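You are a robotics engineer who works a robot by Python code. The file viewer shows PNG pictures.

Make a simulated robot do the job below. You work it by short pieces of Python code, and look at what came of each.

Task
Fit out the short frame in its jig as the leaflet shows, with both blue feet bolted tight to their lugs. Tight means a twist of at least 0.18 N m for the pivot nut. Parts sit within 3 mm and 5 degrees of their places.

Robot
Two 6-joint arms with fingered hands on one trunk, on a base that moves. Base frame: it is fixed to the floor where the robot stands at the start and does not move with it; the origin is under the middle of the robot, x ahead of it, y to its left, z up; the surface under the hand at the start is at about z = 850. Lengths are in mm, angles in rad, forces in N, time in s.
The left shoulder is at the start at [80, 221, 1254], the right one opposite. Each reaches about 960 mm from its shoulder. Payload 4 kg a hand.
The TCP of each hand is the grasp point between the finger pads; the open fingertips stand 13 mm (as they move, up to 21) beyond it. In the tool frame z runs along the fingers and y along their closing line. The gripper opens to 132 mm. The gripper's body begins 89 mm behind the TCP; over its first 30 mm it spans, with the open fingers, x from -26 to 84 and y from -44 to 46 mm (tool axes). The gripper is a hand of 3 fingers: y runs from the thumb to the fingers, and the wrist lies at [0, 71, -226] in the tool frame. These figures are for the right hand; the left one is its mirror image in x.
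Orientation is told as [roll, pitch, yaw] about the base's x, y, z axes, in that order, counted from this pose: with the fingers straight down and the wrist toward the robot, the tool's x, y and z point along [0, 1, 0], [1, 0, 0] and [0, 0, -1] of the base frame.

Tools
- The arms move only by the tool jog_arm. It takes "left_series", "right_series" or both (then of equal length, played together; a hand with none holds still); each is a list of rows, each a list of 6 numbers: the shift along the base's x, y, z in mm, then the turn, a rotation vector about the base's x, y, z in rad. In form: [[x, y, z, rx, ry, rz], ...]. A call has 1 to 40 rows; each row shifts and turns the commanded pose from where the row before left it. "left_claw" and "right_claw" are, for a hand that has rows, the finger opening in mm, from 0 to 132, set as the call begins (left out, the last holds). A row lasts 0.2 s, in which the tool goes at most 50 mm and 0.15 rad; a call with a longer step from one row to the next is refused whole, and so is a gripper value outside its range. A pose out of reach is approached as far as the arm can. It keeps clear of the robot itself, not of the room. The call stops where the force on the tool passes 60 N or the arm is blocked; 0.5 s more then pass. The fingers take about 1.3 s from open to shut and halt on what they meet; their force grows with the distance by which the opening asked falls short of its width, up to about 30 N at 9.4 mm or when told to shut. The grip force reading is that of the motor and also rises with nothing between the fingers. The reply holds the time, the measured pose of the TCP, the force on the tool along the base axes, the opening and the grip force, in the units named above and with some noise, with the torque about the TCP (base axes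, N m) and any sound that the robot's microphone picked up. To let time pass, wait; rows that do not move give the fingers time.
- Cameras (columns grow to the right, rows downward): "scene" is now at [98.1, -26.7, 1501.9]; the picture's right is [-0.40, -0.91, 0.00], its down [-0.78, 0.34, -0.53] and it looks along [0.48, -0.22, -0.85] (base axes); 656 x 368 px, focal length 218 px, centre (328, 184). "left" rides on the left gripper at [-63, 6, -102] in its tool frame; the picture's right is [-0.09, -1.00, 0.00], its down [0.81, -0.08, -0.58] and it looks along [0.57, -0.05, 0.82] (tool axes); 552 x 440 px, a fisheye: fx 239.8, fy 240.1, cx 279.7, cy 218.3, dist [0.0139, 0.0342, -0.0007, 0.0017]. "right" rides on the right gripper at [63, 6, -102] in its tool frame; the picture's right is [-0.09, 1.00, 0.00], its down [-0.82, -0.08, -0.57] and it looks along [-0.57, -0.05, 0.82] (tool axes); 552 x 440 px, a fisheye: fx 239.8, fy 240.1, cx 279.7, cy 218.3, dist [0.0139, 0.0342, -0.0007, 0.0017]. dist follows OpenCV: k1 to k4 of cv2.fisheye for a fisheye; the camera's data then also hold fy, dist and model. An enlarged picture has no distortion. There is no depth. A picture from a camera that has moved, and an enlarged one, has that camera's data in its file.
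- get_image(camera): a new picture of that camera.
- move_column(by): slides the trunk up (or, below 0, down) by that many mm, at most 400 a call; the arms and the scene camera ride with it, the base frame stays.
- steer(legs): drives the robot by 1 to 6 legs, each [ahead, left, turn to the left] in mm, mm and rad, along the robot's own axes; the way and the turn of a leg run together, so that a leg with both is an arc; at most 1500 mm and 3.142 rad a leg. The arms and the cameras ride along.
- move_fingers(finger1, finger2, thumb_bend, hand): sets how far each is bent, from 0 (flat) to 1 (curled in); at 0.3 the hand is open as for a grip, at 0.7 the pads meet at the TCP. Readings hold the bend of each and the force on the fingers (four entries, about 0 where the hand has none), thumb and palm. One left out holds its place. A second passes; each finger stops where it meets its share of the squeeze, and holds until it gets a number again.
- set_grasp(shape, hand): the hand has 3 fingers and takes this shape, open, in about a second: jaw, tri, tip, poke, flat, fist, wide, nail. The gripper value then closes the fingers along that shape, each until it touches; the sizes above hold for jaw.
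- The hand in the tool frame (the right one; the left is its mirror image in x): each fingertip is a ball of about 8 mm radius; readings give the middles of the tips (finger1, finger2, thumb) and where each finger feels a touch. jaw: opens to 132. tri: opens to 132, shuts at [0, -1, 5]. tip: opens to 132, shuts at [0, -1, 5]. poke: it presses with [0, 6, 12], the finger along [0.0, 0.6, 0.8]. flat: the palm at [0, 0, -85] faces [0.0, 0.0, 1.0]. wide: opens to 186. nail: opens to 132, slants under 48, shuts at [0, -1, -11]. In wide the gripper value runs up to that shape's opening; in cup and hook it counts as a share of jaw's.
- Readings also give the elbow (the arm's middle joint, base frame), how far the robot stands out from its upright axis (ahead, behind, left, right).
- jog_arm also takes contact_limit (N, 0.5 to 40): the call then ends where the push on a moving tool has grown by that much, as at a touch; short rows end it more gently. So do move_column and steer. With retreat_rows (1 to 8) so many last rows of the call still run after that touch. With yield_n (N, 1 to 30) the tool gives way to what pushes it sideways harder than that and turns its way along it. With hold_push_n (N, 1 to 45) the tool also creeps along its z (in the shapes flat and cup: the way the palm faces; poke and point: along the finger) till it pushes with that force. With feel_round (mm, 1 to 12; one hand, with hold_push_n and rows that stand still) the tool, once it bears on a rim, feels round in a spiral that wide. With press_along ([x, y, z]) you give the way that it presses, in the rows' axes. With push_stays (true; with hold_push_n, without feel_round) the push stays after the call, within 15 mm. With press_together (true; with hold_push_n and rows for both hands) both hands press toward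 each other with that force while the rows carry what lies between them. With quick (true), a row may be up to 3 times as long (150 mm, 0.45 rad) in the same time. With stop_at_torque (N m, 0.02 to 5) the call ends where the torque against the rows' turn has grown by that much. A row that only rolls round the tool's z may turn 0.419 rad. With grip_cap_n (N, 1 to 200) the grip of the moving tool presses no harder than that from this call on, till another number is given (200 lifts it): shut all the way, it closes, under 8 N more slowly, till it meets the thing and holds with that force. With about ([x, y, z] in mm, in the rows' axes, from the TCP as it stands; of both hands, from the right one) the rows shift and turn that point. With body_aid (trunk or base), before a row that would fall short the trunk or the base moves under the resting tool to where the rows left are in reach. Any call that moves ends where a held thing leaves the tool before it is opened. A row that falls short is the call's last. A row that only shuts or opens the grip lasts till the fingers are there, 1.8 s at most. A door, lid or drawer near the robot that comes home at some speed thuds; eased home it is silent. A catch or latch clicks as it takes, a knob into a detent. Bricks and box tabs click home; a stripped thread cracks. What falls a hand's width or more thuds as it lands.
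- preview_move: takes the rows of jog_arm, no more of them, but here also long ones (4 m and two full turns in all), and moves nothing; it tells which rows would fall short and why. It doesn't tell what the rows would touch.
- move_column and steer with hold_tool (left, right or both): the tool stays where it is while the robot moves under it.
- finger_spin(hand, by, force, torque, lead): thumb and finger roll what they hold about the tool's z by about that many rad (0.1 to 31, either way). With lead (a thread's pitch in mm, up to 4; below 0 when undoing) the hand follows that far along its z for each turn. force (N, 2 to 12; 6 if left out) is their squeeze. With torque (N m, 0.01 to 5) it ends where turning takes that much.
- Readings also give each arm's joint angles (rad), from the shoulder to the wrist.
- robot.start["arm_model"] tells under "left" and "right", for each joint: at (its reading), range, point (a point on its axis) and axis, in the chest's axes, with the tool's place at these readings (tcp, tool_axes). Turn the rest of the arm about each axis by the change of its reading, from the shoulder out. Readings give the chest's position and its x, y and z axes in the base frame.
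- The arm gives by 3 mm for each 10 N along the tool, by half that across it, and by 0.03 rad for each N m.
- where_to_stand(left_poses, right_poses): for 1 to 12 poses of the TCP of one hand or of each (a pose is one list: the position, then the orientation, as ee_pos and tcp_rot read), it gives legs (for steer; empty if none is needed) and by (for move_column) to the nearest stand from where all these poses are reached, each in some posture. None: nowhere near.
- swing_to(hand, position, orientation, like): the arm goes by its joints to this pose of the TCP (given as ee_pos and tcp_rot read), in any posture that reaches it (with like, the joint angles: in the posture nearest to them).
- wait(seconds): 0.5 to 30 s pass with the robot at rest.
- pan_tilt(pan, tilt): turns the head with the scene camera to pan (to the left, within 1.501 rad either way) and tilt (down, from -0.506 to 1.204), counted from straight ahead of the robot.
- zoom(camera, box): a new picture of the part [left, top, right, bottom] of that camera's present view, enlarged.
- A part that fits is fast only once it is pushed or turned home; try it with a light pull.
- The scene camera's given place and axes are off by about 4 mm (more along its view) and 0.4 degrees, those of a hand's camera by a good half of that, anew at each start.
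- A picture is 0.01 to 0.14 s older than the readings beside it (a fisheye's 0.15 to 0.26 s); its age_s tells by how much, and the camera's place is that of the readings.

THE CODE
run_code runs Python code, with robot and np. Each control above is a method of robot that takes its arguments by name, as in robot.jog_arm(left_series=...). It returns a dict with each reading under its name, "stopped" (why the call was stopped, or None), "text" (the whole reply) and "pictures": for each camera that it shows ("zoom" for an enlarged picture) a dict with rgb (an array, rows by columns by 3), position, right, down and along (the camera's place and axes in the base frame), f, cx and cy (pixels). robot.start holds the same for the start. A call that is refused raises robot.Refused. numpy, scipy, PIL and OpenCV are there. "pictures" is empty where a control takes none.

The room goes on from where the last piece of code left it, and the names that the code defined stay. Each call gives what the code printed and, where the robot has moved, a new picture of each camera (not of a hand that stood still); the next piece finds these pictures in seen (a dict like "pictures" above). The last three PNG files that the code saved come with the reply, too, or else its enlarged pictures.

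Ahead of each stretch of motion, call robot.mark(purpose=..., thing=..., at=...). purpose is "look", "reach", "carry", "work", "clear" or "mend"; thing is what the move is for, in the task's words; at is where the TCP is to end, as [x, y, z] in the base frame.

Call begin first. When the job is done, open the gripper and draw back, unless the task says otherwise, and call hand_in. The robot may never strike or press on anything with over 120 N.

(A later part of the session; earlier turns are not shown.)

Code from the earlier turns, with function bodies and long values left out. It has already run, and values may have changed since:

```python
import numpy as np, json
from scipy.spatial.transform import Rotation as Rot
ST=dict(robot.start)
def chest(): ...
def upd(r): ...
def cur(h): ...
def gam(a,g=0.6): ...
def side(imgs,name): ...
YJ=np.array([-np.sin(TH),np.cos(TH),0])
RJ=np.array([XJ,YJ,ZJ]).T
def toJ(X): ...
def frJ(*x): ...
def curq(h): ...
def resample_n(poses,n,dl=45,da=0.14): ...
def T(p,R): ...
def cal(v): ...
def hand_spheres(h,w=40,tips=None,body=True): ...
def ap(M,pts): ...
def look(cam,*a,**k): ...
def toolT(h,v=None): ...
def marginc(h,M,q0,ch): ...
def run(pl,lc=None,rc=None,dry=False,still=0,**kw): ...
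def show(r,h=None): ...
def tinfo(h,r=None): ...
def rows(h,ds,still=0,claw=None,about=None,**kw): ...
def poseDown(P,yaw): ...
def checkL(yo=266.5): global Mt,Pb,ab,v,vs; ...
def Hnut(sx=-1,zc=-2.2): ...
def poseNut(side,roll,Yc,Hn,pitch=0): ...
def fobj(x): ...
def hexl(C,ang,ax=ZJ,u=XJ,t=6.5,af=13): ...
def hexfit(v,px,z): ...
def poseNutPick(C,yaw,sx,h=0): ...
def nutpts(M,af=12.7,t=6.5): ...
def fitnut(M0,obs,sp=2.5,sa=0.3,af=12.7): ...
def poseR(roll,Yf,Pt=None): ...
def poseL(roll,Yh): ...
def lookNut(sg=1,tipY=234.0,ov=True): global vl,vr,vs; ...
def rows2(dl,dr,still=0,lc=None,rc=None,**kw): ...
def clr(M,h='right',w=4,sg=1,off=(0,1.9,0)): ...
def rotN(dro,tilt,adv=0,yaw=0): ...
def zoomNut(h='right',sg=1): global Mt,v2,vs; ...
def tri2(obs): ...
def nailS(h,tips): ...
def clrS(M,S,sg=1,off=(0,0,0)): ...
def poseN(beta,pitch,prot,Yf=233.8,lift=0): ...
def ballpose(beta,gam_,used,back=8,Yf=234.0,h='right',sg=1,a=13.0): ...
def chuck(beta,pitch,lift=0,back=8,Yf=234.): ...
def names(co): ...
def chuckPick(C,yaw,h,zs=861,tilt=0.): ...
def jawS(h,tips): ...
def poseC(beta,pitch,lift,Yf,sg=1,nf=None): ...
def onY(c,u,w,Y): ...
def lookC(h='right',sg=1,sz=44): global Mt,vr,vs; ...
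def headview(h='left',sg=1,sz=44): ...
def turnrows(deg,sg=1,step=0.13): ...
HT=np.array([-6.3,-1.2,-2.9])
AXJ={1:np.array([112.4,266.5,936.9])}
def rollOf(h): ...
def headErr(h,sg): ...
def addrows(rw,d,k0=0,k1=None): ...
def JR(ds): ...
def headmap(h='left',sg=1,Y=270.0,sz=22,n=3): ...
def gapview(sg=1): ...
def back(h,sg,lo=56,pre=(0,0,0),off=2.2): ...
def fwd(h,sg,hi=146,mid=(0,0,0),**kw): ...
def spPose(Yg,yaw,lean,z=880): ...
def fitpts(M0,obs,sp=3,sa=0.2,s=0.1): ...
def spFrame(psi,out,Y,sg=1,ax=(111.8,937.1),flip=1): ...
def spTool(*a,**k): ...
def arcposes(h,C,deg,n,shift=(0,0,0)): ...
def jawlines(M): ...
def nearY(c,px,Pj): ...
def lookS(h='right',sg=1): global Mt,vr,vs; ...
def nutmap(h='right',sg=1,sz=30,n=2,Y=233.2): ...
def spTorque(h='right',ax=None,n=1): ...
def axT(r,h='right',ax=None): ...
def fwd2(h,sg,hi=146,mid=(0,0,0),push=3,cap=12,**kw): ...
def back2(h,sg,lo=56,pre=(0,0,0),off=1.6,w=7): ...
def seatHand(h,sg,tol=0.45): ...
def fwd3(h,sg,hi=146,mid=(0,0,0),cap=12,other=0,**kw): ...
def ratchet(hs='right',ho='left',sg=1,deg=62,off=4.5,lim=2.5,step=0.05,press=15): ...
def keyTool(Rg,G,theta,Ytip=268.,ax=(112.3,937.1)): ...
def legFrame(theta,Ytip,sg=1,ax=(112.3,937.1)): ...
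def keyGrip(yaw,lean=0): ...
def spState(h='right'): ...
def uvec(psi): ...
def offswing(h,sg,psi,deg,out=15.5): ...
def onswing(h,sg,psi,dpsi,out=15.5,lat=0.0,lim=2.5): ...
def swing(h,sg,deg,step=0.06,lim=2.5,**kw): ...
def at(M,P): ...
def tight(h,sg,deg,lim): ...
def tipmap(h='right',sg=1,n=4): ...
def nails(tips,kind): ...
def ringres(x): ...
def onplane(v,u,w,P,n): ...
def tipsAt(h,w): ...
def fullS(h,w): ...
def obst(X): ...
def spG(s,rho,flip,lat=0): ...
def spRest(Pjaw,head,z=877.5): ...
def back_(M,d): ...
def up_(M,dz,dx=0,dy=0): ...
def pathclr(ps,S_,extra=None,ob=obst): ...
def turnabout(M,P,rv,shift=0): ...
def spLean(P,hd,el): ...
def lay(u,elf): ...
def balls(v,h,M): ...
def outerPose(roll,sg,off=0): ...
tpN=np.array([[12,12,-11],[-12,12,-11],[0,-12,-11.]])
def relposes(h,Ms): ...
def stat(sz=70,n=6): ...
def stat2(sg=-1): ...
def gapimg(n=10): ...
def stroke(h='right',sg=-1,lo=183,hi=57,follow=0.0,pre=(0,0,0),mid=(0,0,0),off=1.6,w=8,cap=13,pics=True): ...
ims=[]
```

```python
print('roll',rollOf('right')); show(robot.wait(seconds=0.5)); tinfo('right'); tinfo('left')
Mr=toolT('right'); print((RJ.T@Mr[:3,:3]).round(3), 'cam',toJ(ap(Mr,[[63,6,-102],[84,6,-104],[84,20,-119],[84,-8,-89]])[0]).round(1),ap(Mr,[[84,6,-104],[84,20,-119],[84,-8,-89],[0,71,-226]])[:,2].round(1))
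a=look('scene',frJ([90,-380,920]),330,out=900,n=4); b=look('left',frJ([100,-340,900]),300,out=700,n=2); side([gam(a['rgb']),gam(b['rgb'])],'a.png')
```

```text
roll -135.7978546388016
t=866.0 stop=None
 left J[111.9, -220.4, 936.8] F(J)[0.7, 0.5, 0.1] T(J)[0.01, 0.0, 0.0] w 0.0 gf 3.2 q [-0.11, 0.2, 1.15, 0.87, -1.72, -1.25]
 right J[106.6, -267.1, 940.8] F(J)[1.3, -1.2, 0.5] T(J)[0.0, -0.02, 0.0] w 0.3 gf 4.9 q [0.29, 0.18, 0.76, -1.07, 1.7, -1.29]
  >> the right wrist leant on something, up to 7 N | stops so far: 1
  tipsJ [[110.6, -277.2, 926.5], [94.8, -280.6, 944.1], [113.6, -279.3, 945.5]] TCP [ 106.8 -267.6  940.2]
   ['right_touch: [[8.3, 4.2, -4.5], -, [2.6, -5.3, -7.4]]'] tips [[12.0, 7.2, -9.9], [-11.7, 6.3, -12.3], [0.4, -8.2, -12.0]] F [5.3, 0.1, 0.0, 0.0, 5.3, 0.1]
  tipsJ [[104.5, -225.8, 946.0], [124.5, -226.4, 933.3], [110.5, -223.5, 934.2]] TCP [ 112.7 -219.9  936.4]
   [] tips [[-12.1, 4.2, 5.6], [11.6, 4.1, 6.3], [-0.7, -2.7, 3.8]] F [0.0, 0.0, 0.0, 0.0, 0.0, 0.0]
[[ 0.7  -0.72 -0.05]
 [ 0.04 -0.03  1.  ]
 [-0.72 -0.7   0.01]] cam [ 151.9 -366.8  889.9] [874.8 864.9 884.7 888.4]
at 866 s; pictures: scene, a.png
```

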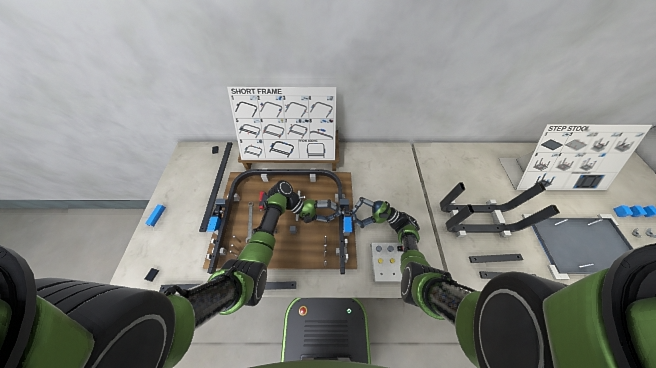

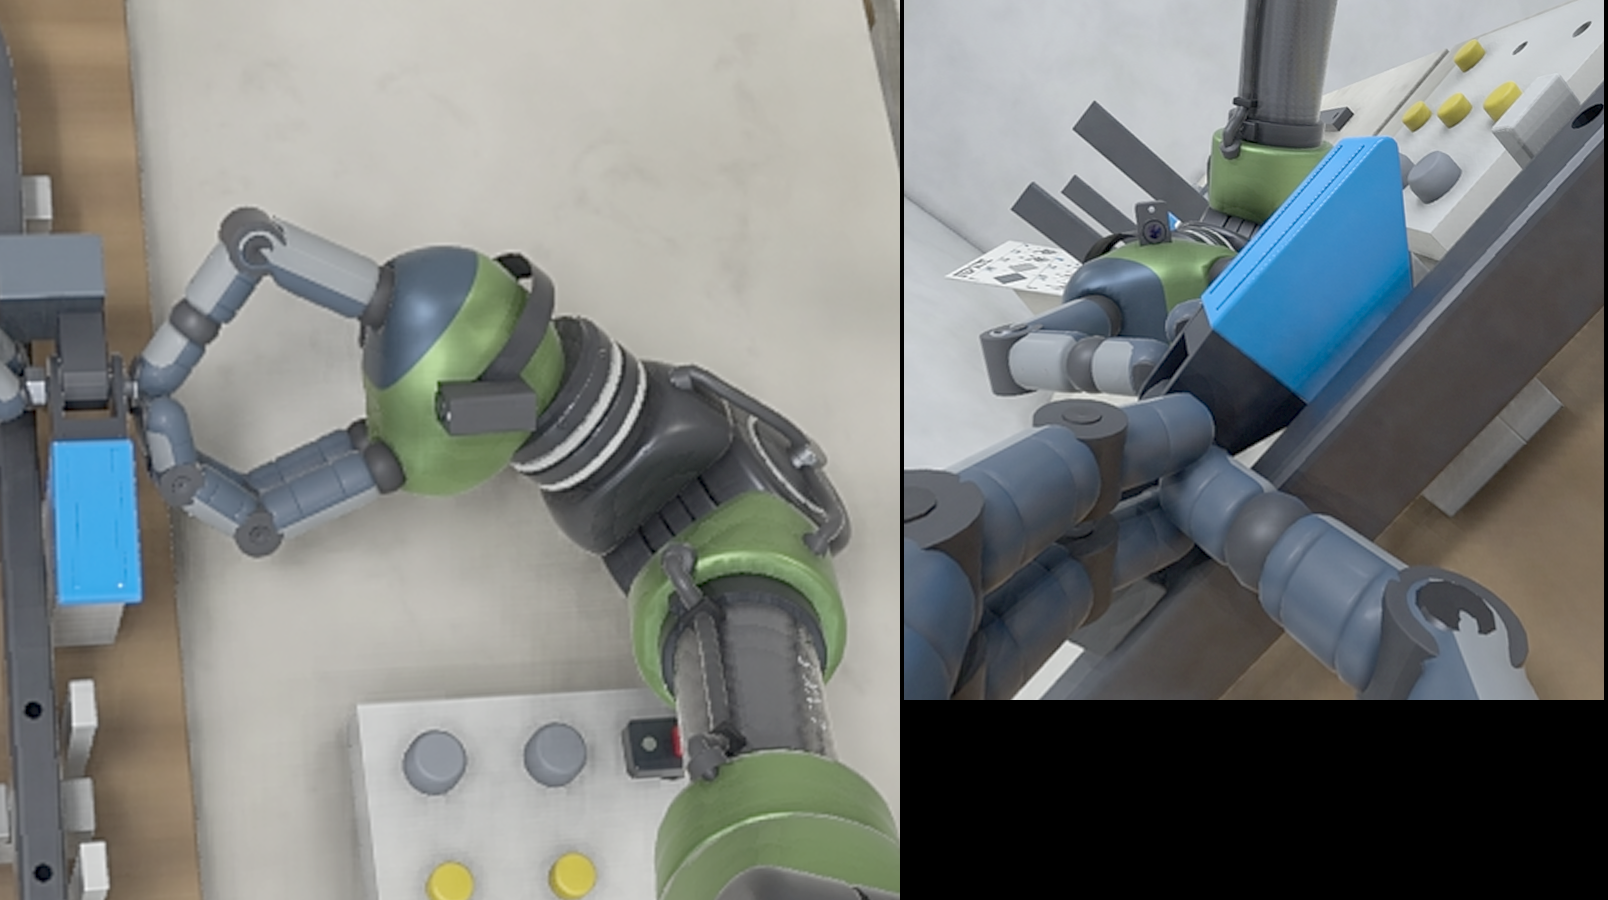

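```python
def rollOf(h):
    y=RJ.T@cur(h)[1][:,1]; return (np.degrees(np.arctan2(y[2],y[0]))+70)%360-70
robot.mark(purpose='mend',thing='right wrist off the table; right nut back into the left fingers',at=outerPose(172,-1)[:3,3].round().tolist())
Mr=toolT('right'); hp=ap(Mr,[HT*[-1,1,1]])[0]; Mg_=outerPose(172,-1); Ms=[]
for s in np.linspace(0,1,9)[1:]:
    R_=Rot.from_rotvec(Rot.from_matrix(Mg_[:3,:3]@Mr[:3,:3].T).as_rotvec()*s).as_matrix()@Mr[:3,:3]; c=hp+(frJ(AXJ[-1])-hp)*s; Ms.append(T(c-R_@(HT*[-1,1,1]),R_))
r=run({'right':relposes('right',Ms)},still=2); tinfo('right',r); tinfo('left',r); print(rollOf('right'),headErr('right',-1))
side([gapimg(6)],'a.png')
```

```text
right: 8 rows, ik err 0.0000, margins [1.57 0.43 0.7  1.35 0.31 1.71], end q [ 0.3  -0.03  0.    1.24 -1.52  1.17 -0.24], elbow zmin 1109
t=868.2 stop=None
 right J[113.6, -265.0, 942.4] F(J)[0.2, -2.8, 0.7] T(J)[0.0, -0.02, 0.02] w 0.3 gf 5.0 q [0.3, -0.04, 1.25, -1.52, 1.17, -0.24]
  >> the right wrist leant on something, up to 6 N | stops so far: 1
  right J [ 113.6 -265.   942.4]  miss(J) [ 1.4 -0.7 -1. ] rot miss [ 2.  6. -2.]
  tipsJ [[104.2, -276.1, 932.2], [109.2, -277.3, 954.9], [121.5, -278.2, 941.7]] TCP [ 113.8 -265.   942.4]
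   ['right_touch: [[8.1, 2.7, -4.6], -, [3.3, -5.4, -7.3]]'] tips [[11.5, 8.0, -11.1], [-11.7, 6.3, -12.3], [-0.4, -7.8, -13.2]] F [7.0, 0.0, 0.1, 0.1, 9.3, 0.1]
  tipsJ [[104.0, -225.1, 945.1], [124.4, -224.9, 932.4], [110.3, -222.5, 932.0]] TCP [ 112.3 -219.2  935.5]
   [] tips [[-12.1, 4.2, 5.6], [11.9, 4.2, 5.4], [0.2, -3.7, 3.5]] F [0.1, 0.1, 0.1, 0.0, 0.0, 0.0]
171.57749442207006 [-1.25  0.24  0.37]
at 868 s; pictures: scene, right, a.png
```

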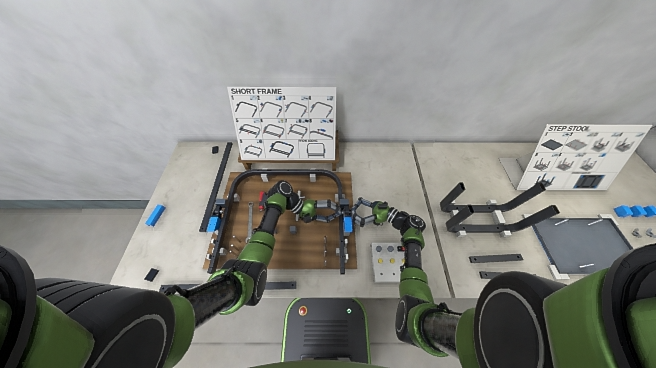

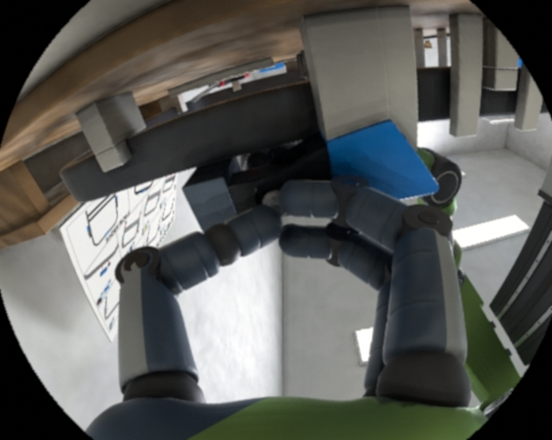

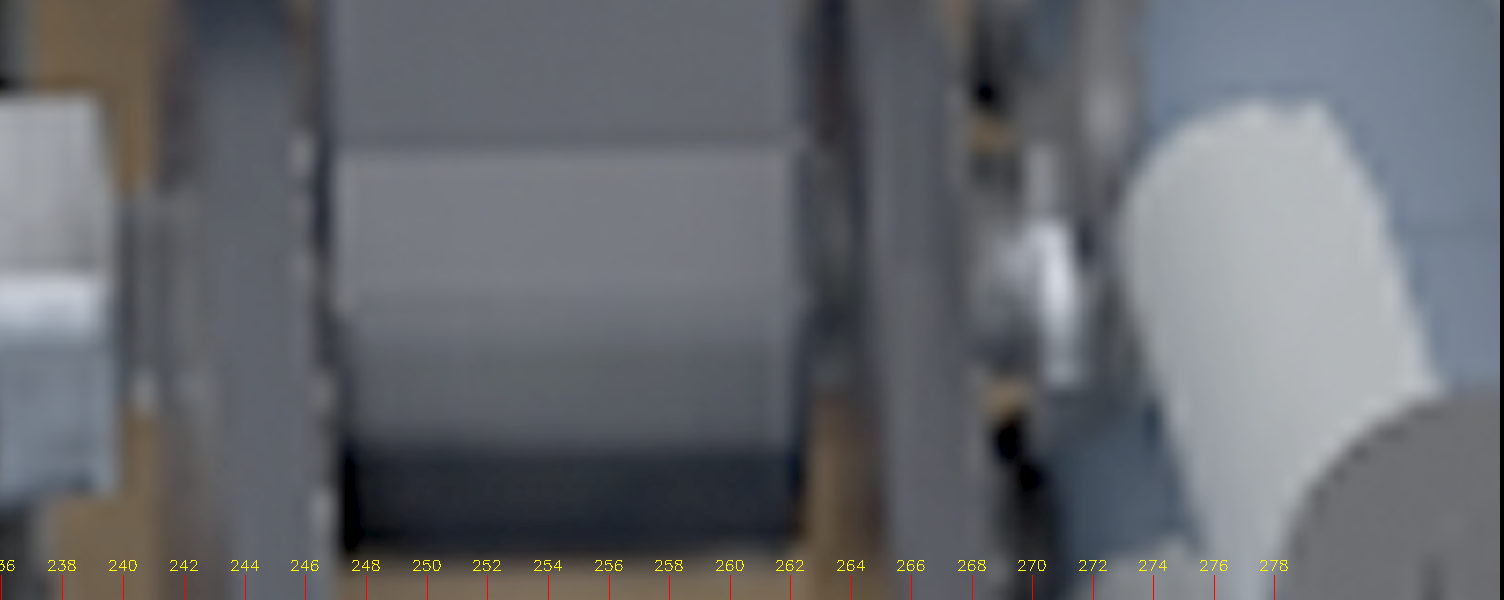

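```python
SLj=jawS('left',ST['left_fingertips']); NF2=np.array([0.3,1.6,18.6])
for lf in(4,8,12,16): 
    M=poseC(58,0,lf,242,-1,NF2); print(lf,clrS(M,SLj,-1)[0].round(1),marginc('left',M,curq('left'),chest())[0],toJ(M[:3,3]).round(1))
M=up_(poseC(58,0,10,242,-1,NF2),-0.6,0.5); pl=relposes('left',[M]); pl=resample_n(pl,4,5,0.1)
pr=[cur('right')]+[(cur('right')[0]+RJ@np.array([-0.6,-2.5,0.2])*s,cur('right')[1]) for s in(0.25,0.5,0.8,1)]
r=run({'left':pl,'right':pr},still=2); tinfo('left',r); tinfo('right',r); print(headErr('right',-1))
side([gapimg(6)],'a.png')
```

```text
4 [ 3.8 -0.8 -0.2] 0.3 [ 111.9 -223.3  937. ]
8 [ 3.5 -2.   1.3] 0.26 [ 112.6 -223.4  938.1]
12 [ 3.2 -3.6  2.8] 0.22 [ 113.3 -223.5  939.2]
16 [ 2.8 -5.2  4.2] 0.18 [ 113.9 -223.7  940.3]
 left: 4 rows, ik err 0.0000, margins [1.73 0.67 1.09 1.99 0.24 1.74], end q [-0.14  0.23  0.    1.16  0.79 -1.76 -1.22], elbow zmin 1126
 right: 4 rows, ik err 0.0000, margins [1.56 0.44 1.2  1.34 0.83 2.76], end q [ 0.31 -0.02  0.    1.23 -1.52  1.17 -0.24], elbow zmin 1109
t=869.5 stop=None
 left J[112.8, -221.3, 937.4] F(J)[-1.7, 6.5, 0.3] T(J)[-0.02, 0.01, 0.05] w 0.0 gf 6.4 q [-0.14, 0.22, 1.18, 0.79, -1.77, -1.22]
 right J[111.9, -266.7, 942.5] F(J)[1.3, -3.3, 0.7] T(J)[-0.05, -0.01, -0.01] w 0.3 gf 4.9 q [0.31, -0.04, 1.25, -1.53, 1.18, -0.23]
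  >> stops so far: 1
  left J [ 112.8 -221.3  937.4]  miss(J) [-0.7  2.  -0.9] rot miss [-1.  2.  4.]
  right J [ 111.9 -266.7  942.5]  miss(J) [-1.2  0.8 -0.1] rot miss [-2.  0.  0.]
  tipsJ [[104.4, -227.3, 946.2], [124.7, -226.5, 932.8], [110.9, -223.9, 933.4]] TCP [ 113.  -221.   937.1]
   ['left_touch: [-, [12.2, 11.4, 2.3], -]'] tips [[-12.1, 4.2, 5.6], [12.2, 3.5, 5.0], [0.2, -3.7, 3.5]] F [0.1, 7.5, 0.0, 0.0, 0.0, 0.0]
  tipsJ [[102.3, -278.5, 931.9], [107.3, -279.7, 954.6], [119.6, -280.6, 941.4]] TCP [ 111.9 -267.4  942.1]
   ['right_touch: [[8.5, 2.2, -5.4], -, [3.3, -5.2, -7.1]]'] tips [[11.5, 8.0, -11.1], [-11.7, 6.3, -12.3], [-0.4, -7.8, -13.2]] F [7.3, 0.0, 0.1, 0.1, 8.6, 0.0]
[0.65 2.61 0.71]
at 870 s; pictures: scene, left, a.png
```

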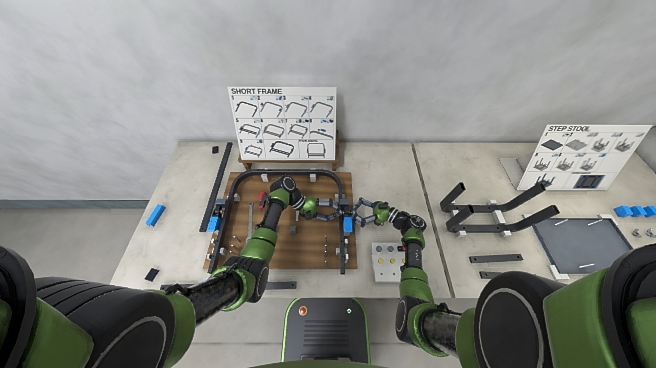

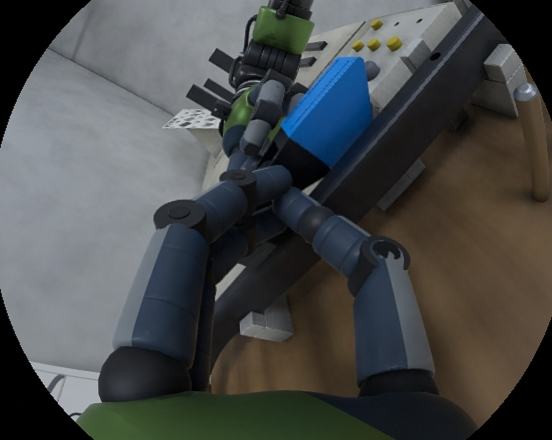

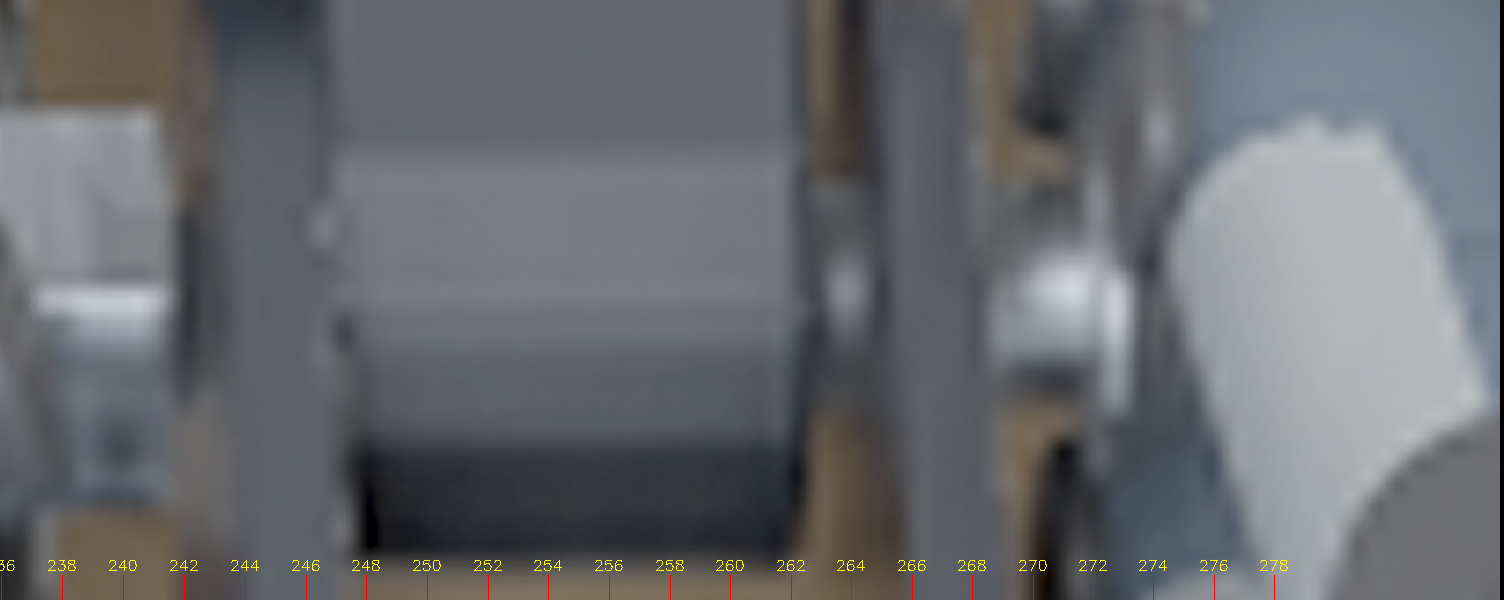

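```python
Ml=toolT('left'); tgt=frJ([112.4,-233.0,936.2])-Ml[:3,:3]@np.array([12,3,16.]); d=toJ(tgt)-toJ(Ml[:3,3]); print(d)
print(clrS(T(tgt+RJ@[0,-4.5,0],Ml[:3,:3]),SLj,-1))
r=rows('left',[(-1,d[1]+2.5,0),(d[0]*0.5+1,0.5,d[2]*0.5+0.5),(d[0]*0.5+0.7,-0.5,d[2]*0.5+0.4)],still=1)
r=rows('left',[(0,-1.2,0)]*6,contact_limit=2.5); show(robot.wait(seconds=0.5)); tinfo('left')
side([gapimg(6)],'a.png')
```

```text
[-10.87   4.29   5.29]
(array([5.57, 5.74, 6.31]), np.float64(912.7365510454148))
t=870.6 stop=None
 left J[104.0, -217.3, 944.8] F(J)[1.1, -0.0, -0.3] T(J)[-0.01, -0.0, 0.02] w 0.0 gf 6.1 q [-0.13, 0.18, 1.25, 0.79, -1.8, -1.2]
  >> stops so far: 1
t=872.2 stop=stopped in row 5 (left hand): the force on the tool changed by as much as was asked; the commanded pose now lies on the row's line, as far along as the tool got
 left J[105.4, -221.0, 944.7] F(J)[0.2, 0.5, -0.1] T(J)[-0.01, 0.01, 0.02] w 0.0 gf 5.3 q [-0.14, 0.18, 1.25, 0.79, -1.79, -1.19]
  >> stops so far: 1 | stopped in row 5 (left hand): the force on the tool changed by as much as was asked; the commanded pose now lies on the row's line, as far along as the tool got
t=873.0 stop=None
 left J[105.4, -221.0, 944.7] F(J)[-0.3, -0.1, 0.4] T(J)[-0.01, -0.02, 0.01] w 0.0 gf 6.1 q [-0.14, 0.18, 1.25, 0.79, -1.79, -1.19]
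 right J[111.9, -268.4, 944.0] F(J)[0.7, 0.2, -0.1] T(J)[0.0, -0.03, -0.01] w 0.3 gf 5.3 q [0.31, -0.04, 1.26, -1.52, 1.18, -0.23]
  >> stops so far: 1
  tipsJ [[96.5, -227.0, 953.8], [117.1, -226.0, 940.5], [103.0, -223.6, 941.0]] TCP [ 105.1 -220.8  944.7]
   [] tips [[-12.1, 4.2, 5.6], [12.4, 3.6, 4.6], [0.2, -3.7, 3.5]] F [0.0, 0.0, 0.1, 0.1, 0.0, 0.0]
at 876 s; pictures: scene, left, a.png
```

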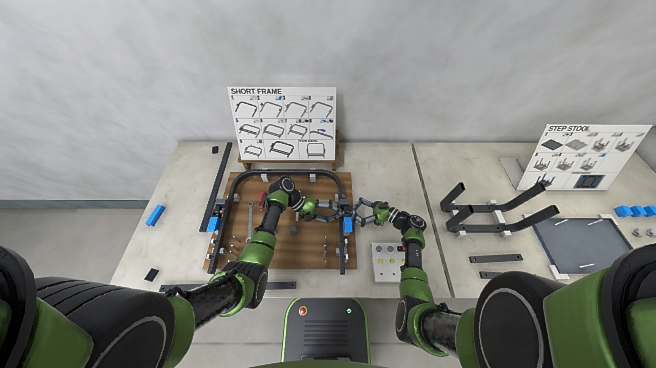

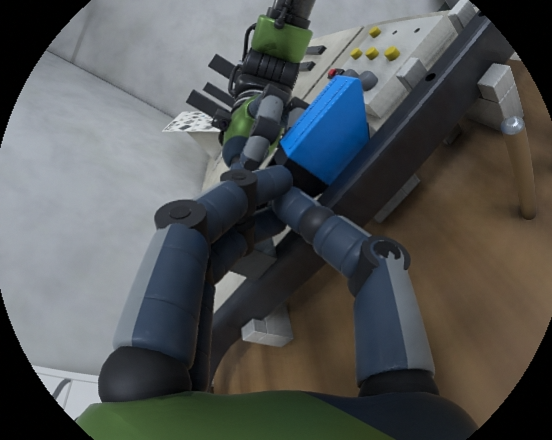

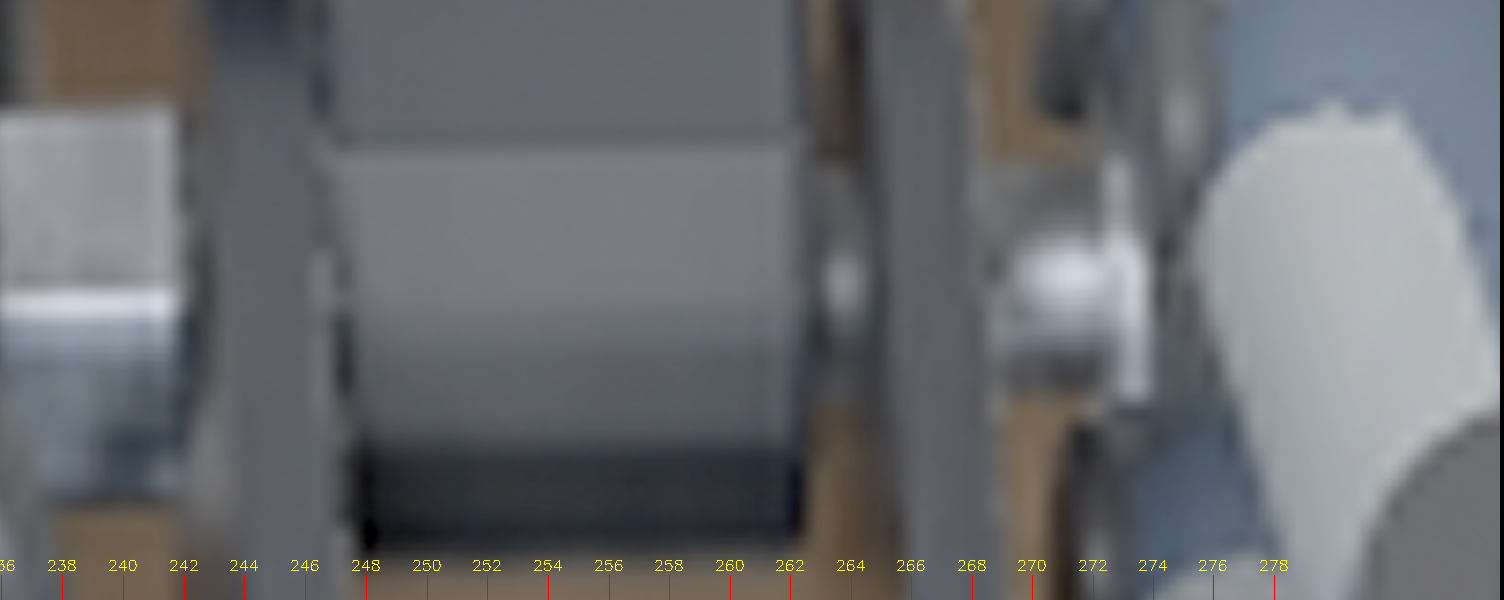

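```python
robot.mark(purpose='work',thing='right pivot nut: run it down by turning the bolt',at=outerPose(57,-1)[:3,3].round().tolist())
upd(robot.jog_arm(left_series=JR([(-1.5,0,-1.5)]+[(0,0,0)]*3),hold_push_n=3,push_stays=True)); tinfo('left'); print(RJ.T@ST['left_contact_force'])
e=headErr('right',-1); AXJ[-1][1]-=e[1]; print(AXJ[-1],e)
def fstroke(h='right',sg=-1,hi=57,cap=13,first=2):
    o='left' if h=='right' else 'right'; hp=ap(T(*cur(h)),[HT*[sg,1,1]])[0]; dg=hi-rollOf(h); assert -135<dg<0
    r=robot.jog_arm(**{h+'_series':JR([(0,0,0,0,0,0)]*first+addrows(turnrows(dg,1,0.148),(0,-sg*0.4,0))),h+'_claw':0},about=(hp-cur(h)[0]).round(2).tolist(),grip_cap_n=cap,yield_n=1.5); upd(r)
    AXJ[sg][1]-=sg*0.40
    print('  t %.1f %s end %s F %s fing %s thumb y %.1f| other F %s %s'%(r['time_s'],r['stopped'],headErr(h,sg).round(1),(RJ.T@r[h+'_contact_force']).round(1),np.array(r[h+'_finger forces'])[[0,1,4]],r[h+'_fingertips'][2][1],(RJ.T@r[o+'_contact_force']).round(1),np.array(r[o+'_finger forces'])[[0,1,4]]),[l for l in r['text'].split('\n') if 'leant' in l or 'sound' in l])
    return stat2(sg)
def bstroke(h='right',sg=-1,lo=176,off=0.8,w=11,pre=(0,0,-0.5)):
    Mr=toolT(h); hp=ap(T(*cur(h)),[HT*[sg,1,1]])[0]; dg=lo-rollOf(h); assert 0<dg<135
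    e=np.clip(headErr(h,sg),-2,2)*0.7; tilt=RJ.T@np.cross(Mr[:3,2],-sg*YJ)
    tr=[np.array(x) for x in addrows(turnrows(dg,1,0.33),np.array(pre)+e)]; tr[0][1]+=sg*off; tr[-1][1]-=sg*off; tr[0][3:]+=tilt*0.8
    r=robot.jog_arm(**{h+'_series':JR([(0,0,0,0,0,0)]+[tuple(x) for x in tr]+[(0,0,0,0,0,0)]),h+'_claw':w},about=(hp-cur(h)[0]).round(2).tolist(),quick=True); upd(r); assert not r['stopped'],r['stopped']
    e0=headErr(h,sg); a=stat2(sg)
    if abs(e0[1])>0.7 or np.hypot(e0[0],e0[2])>1.4: upd(robot.jog_arm(**{h+'_series':JR([tuple(np.clip(e0,-3,3)*[0.7,0.9,0.7])])}))
    print('back: e0',e0.round(1),'e1',headErr(h,sg).round(1),'roll %.0f'%rollOf(h)); return a
ims=[np.hstack([stat2(),fstroke(first=0)])]
ims.append(np.hstack([bstroke(),fstroke()]))
side([np.vstack(ims)],'a.png'); side([gapimg(6)],'b.png')
```

```text
tipsJ [[93.1, -227.4, 952.1], [113.4, -225.4, 937.8], [99.6, -224.0, 939.3]] TCP [ 101.7 -221.2  943. ]
   [] tips [[-12.1, 4.2, 5.6], [12.6, 2.5, 3.9], [0.2, -3.7, 3.5]] F [0.1, 0.1, 0.1, 0.1, 0.1, 0.0]
[0.78 2.33 0.  ]
[ 112.8  -271.52  936.4 ] [ 0.38  3.82 -0.65]
  t 884.2 None end [-0.2  0.3  0.3] F [-0.4 -0.2  0.3] fing [9.4 0.  6.8] thumb y -7.8| other F [1.3 2.7 0. ] [0. 0. 0.] []
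back: e0 [ 0.1 -0.7 -0.6] e1 [ 0.2 -0.8 -0.7] roll 176
  t 898.6 None end [-0.2  0.2  0.1] F [1.7 0.  0.8] fing [8.6 0.1 7.1] thumb y -9.5| other F [2.3 2.7 1.9] [0.  9.2 0. ] []
at 904 s; pictures: scene, right, a.png, b.png
```

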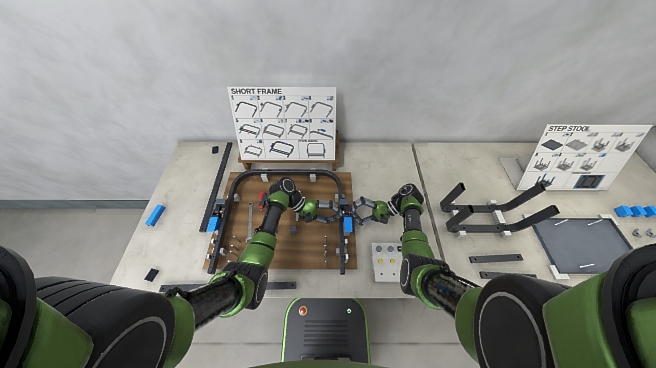

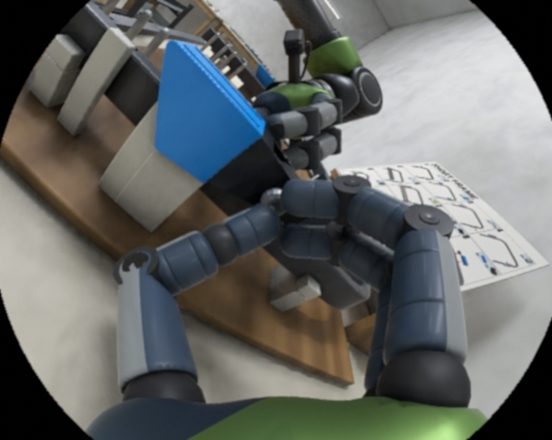

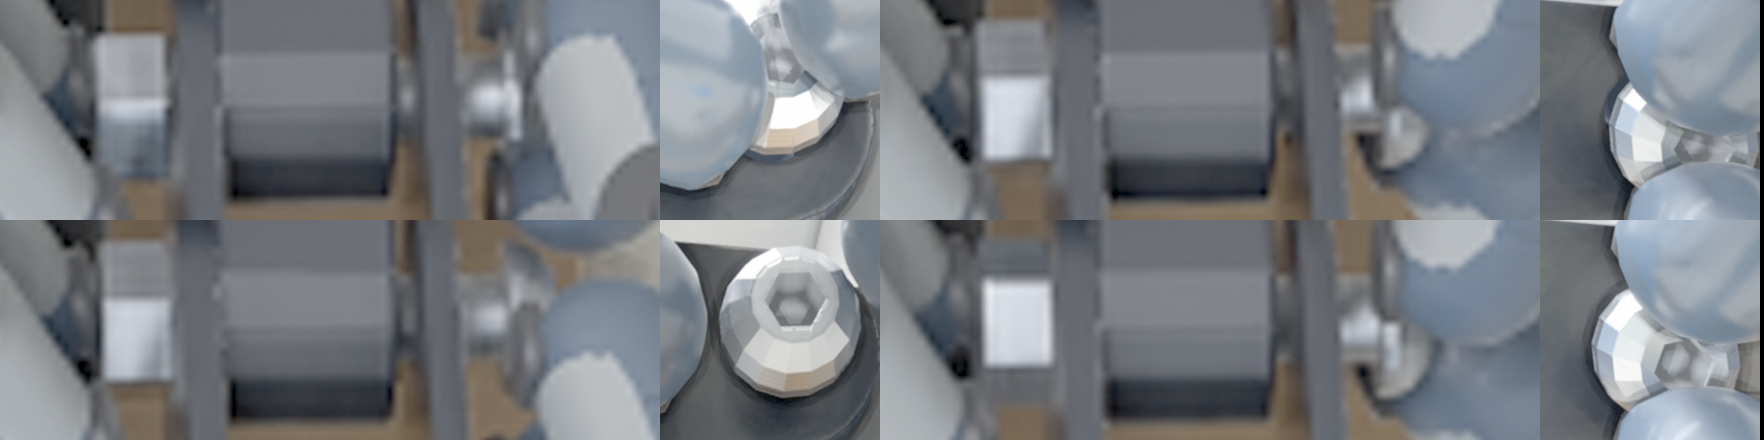

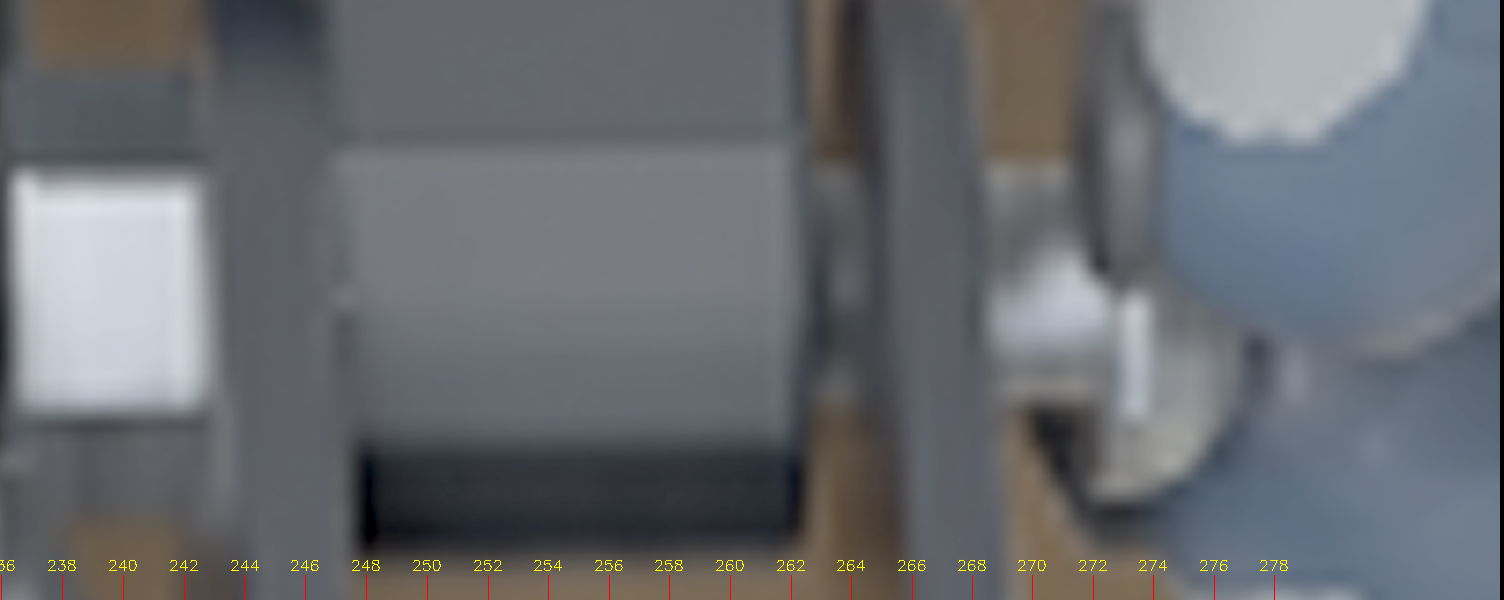

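```python
upd(robot.jog_arm(left_series=JR([(0,0.3,0)])))
def stat2(sg=-1):
    vs=look('scene',frJ([112,sg*248,937]),60,out=660,n=1); return gam(vs['rgb'],0.55)[220:440]
ims=[]
for k in range(5):
    ims.append(np.hstack([bstroke(pre=(0,-0.5,-0.8)),fstroke()])); AXJ[-1][1]+=0.03
    ff=np.array(ST['right_finger forces'])
    if ff[4]<2 or ST['stopped']: break
side([np.vstack(ims)],'a.png'); side([gapimg(6)],'b.png'); print(AXJ)
```

```text
back: e0 [-0.6  1.3  0.5] e1 [ 0.1 -0.4  0.2] roll 176
  t 917.9 None end [-0.4  0.6  0.5] F [ 0.1 -0.5  0.2] fing [7.8 0.  5.6] thumb y -9.6| other F [2.3 2.8 1.8] [0.  0.1 0. ] []
back: e0 [1.2 0.1 1. ] e1 [-0.5  0.5  0.6] roll 176
  t 929.6 None end [-0.8  1.2  0.3] F [-0.5  1.   0.4] fing [8.2 0.  6.3] thumb y -8.4| other F [1.6 2.2 1.2] [0.  0.  0.1] []
back: e0 [-1.4  0.7  1.3] e1 [ 1.3 -0.4  0.1] roll 176
  t 941.3 None end [0.5 0.7 1.1] F [-0.3 -1.7  0.5] fing [7.  0.  4.4] thumb y -9.3| other F [1.  2.7 1.9] [0. 0. 0.] []
back: e0 [ 0.5  1.2 -0. ] e1 [-0.2  0.2  0.5] roll 176
  t 952.6 None end [2.8 1.1 0.1] F [-3.3 -0.1  2.8] fing [11.3  0.   1.4] thumb y -9.3| other F [0.1 2.9 1.9] [0. 0. 0.] []
{1: array([112.3, 266.6, 937. ]), -1: array([ 112.8, -269. ,  936.4])}
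at 957 s; pictures: scene, right, a.png, b.png
```

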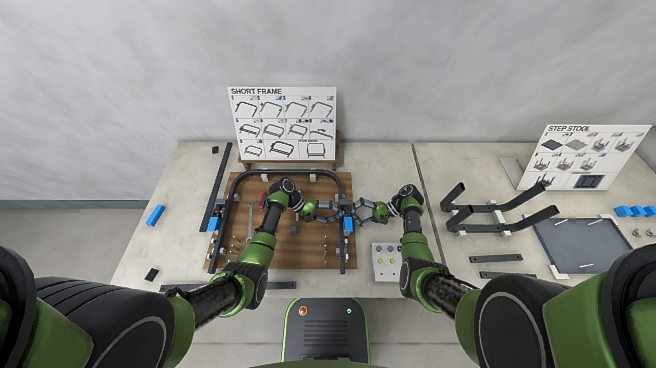

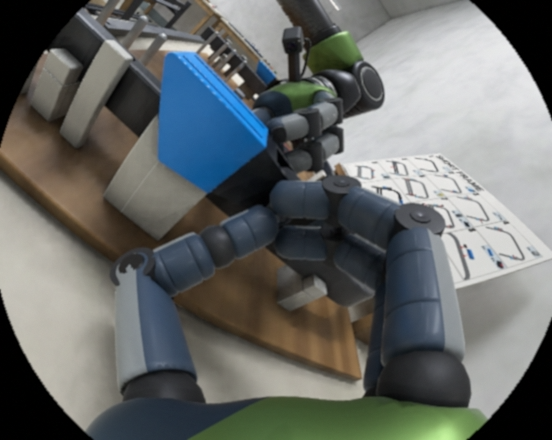

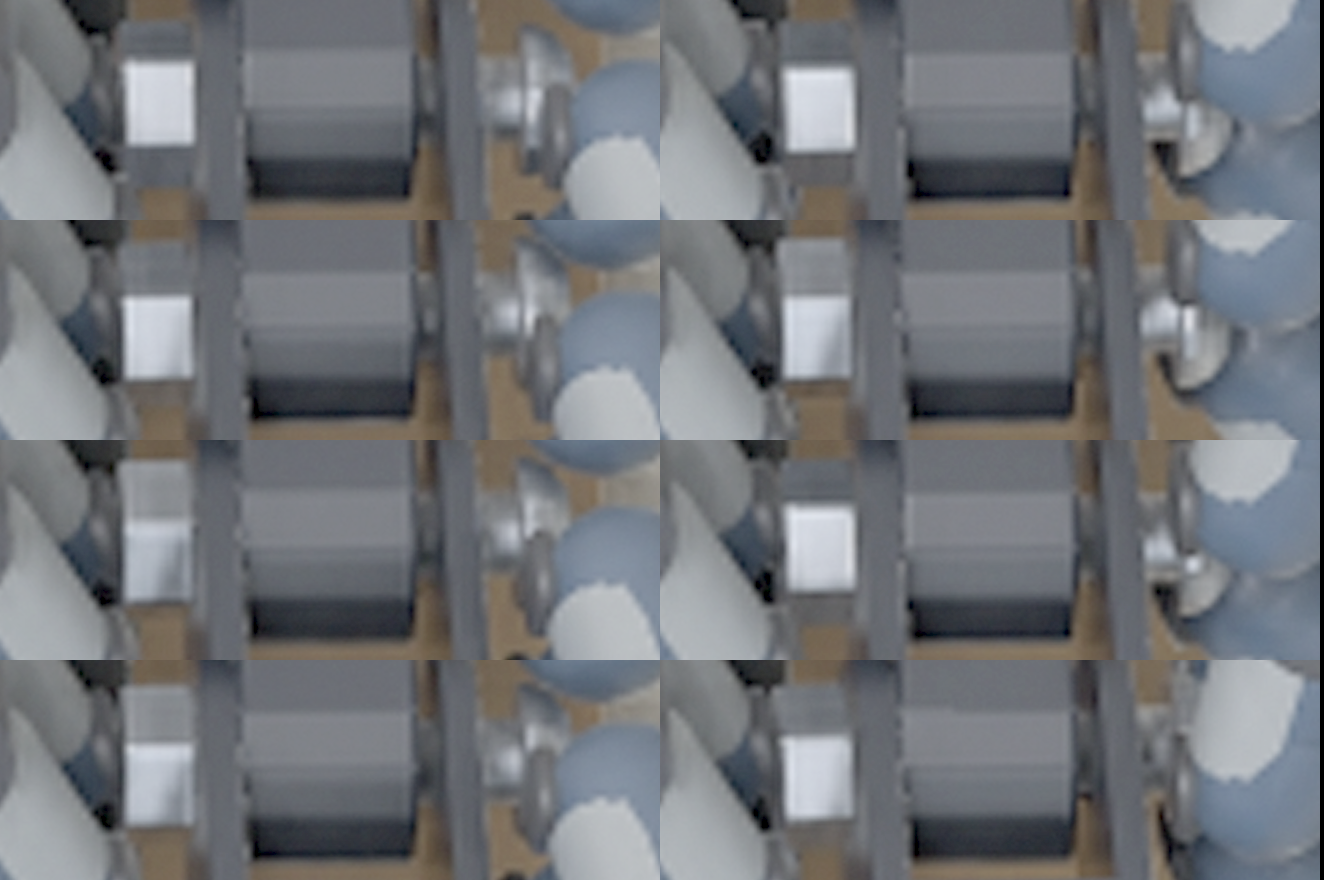

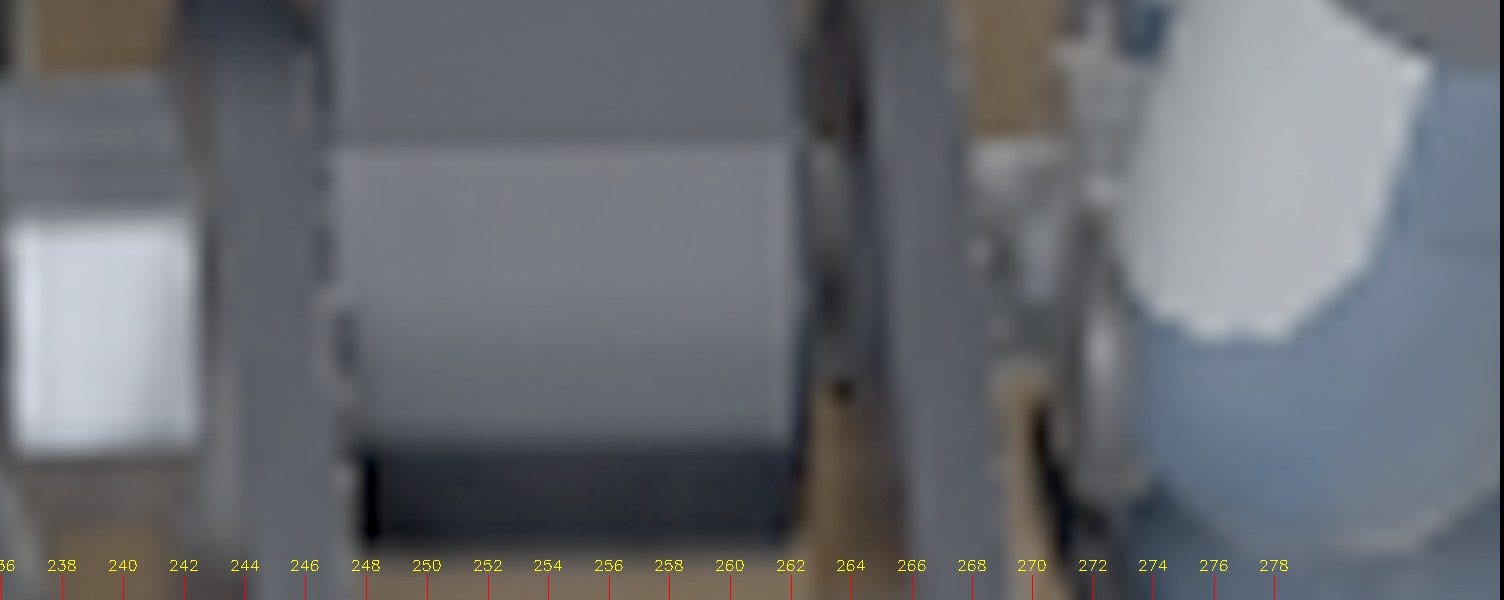

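```python
AXJ[-1][1]=-269.9
a=bstroke(pre=(0,-0.3,-0.5))
upd(robot.jog_arm(left_series=JR([(0,-1,0),(0,-1,0)]+[(0,0,0)]*3),hold_push_n=8)); show(robot.wait(seconds=0.5)); tinfo('left')
side([gapimg(5),headmap('right',-1,Y=275.8,sz=26,n=1)],'a.png')
```

```text
back: e0 [-0.3  0.4 -0.6] e1 [-0.3  0.4 -0.5] roll 176
t=965.8 stop=None
 left J[101.9, -222.6, 942.5] F(J)[0.9, 7.6, 2.7] T(J)[0.0, 0.0, 0.07] w 0.0 gf 5.2 q [-0.14, 0.18, 1.25, 0.79, -1.78, -1.19]
 right J[111.0, -266.6, 943.6] F(J)[-0.6, 1.0, -0.4] T(J)[-0.02, 0.03, -0.01] w 11.3 gf 0.2 q [0.31, -0.03, 1.22, -1.46, 1.2, -0.34]
  >> stops so far: 1
  tipsJ [[93.2, -227.3, 950.9], [112.5, -226.7, 937.8], [100.2, -226.6, 940.2]] TCP [ 101.9 -222.5  942.6]
   ['left_touch: [-, [7.5, -0.8, 9.3], -]'] tips [[-11.8, 3.3, 4.3], [11.5, 2.3, 3.9], [-0.2, -2.2, 4.6]] F [0.0, 14.9, 0.0, 0.0, 0.0, 0.0]
at 970 s; pictures: scene, right, a.png
```

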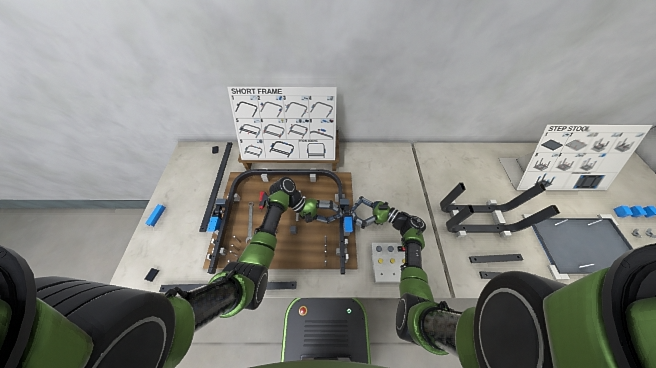

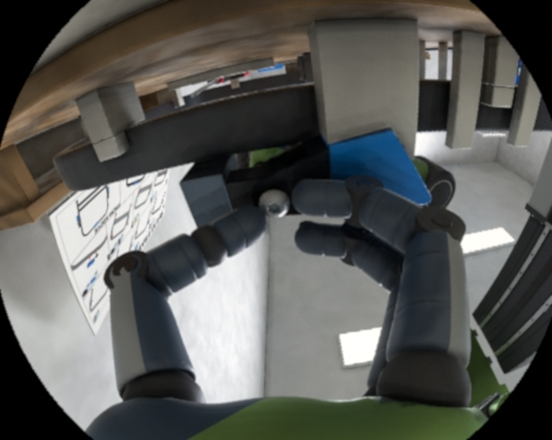

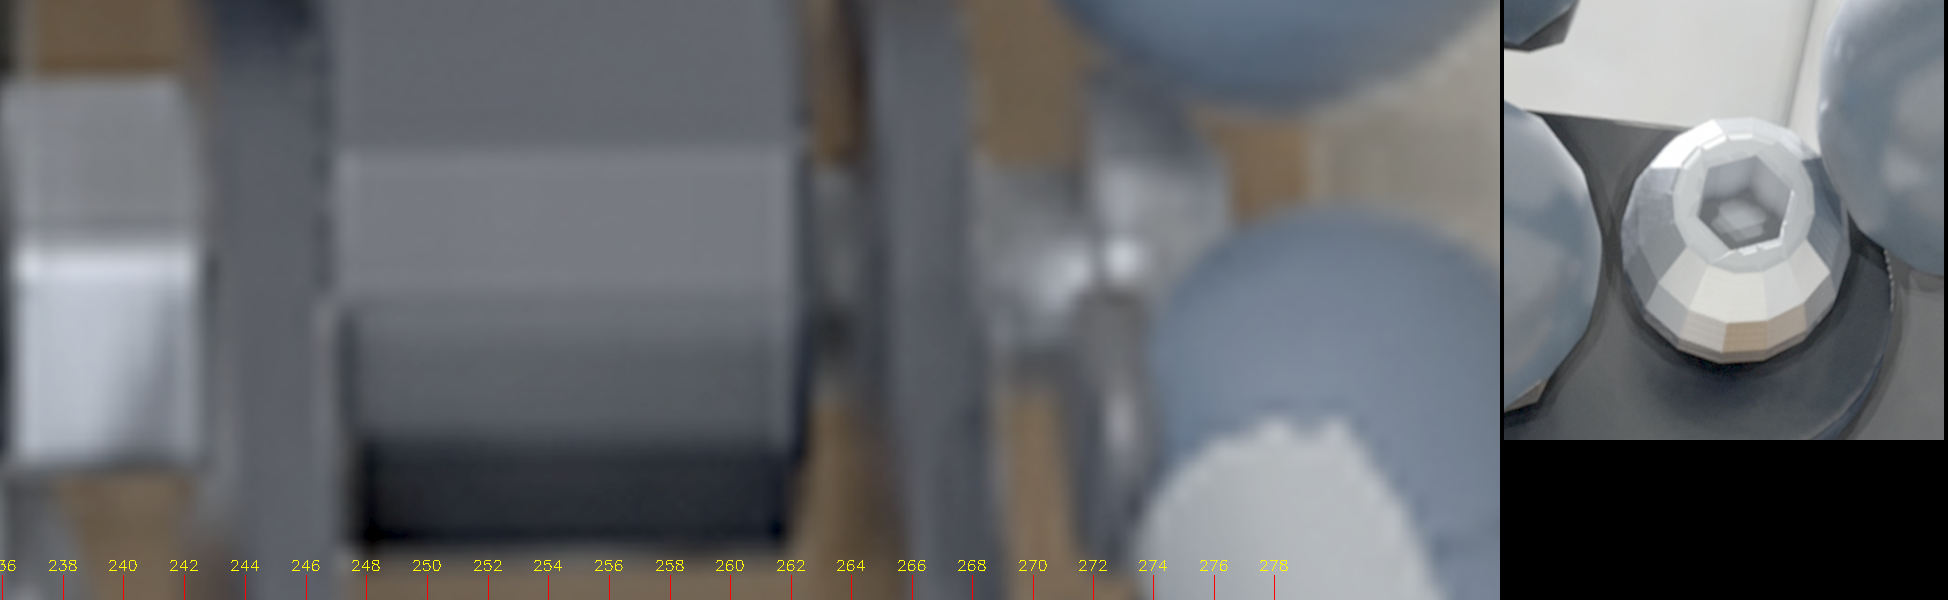

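```python
AXJ[-1]=np.array([113.0,-270.3,936.8])
ims=[np.hstack([stat2(),fstroke()])]
ims.append(np.hstack([bstroke(pre=(0,-0.3,-0.5)),fstroke()]))
side([np.vstack(ims)],'a.png'); side([gapimg(4)],'b.png')
```

```text
t 977.8 None end [-0.3 -0.5  0.4] F [ 0.5  1.9 -0.2] fing [4.6 0.  6.4] thumb y -8.7| other F [2.9 6.4 2.6] [ 0.1 15.8  0.1] []
back: e0 [0.  1.7 0.7] e1 [-0.5  1.  -0.6] roll 176
  t 990.0 None end [-0.1  1.   0.2] F [ 0.8  0.2 -0.1] fing [7.4 0.1 8.6] thumb y -8.8| other F [1.5 6.8 2.7] [ 0.  16.4  0.1] []
at 993 s; pictures: scene, right, a.png, b.png
```

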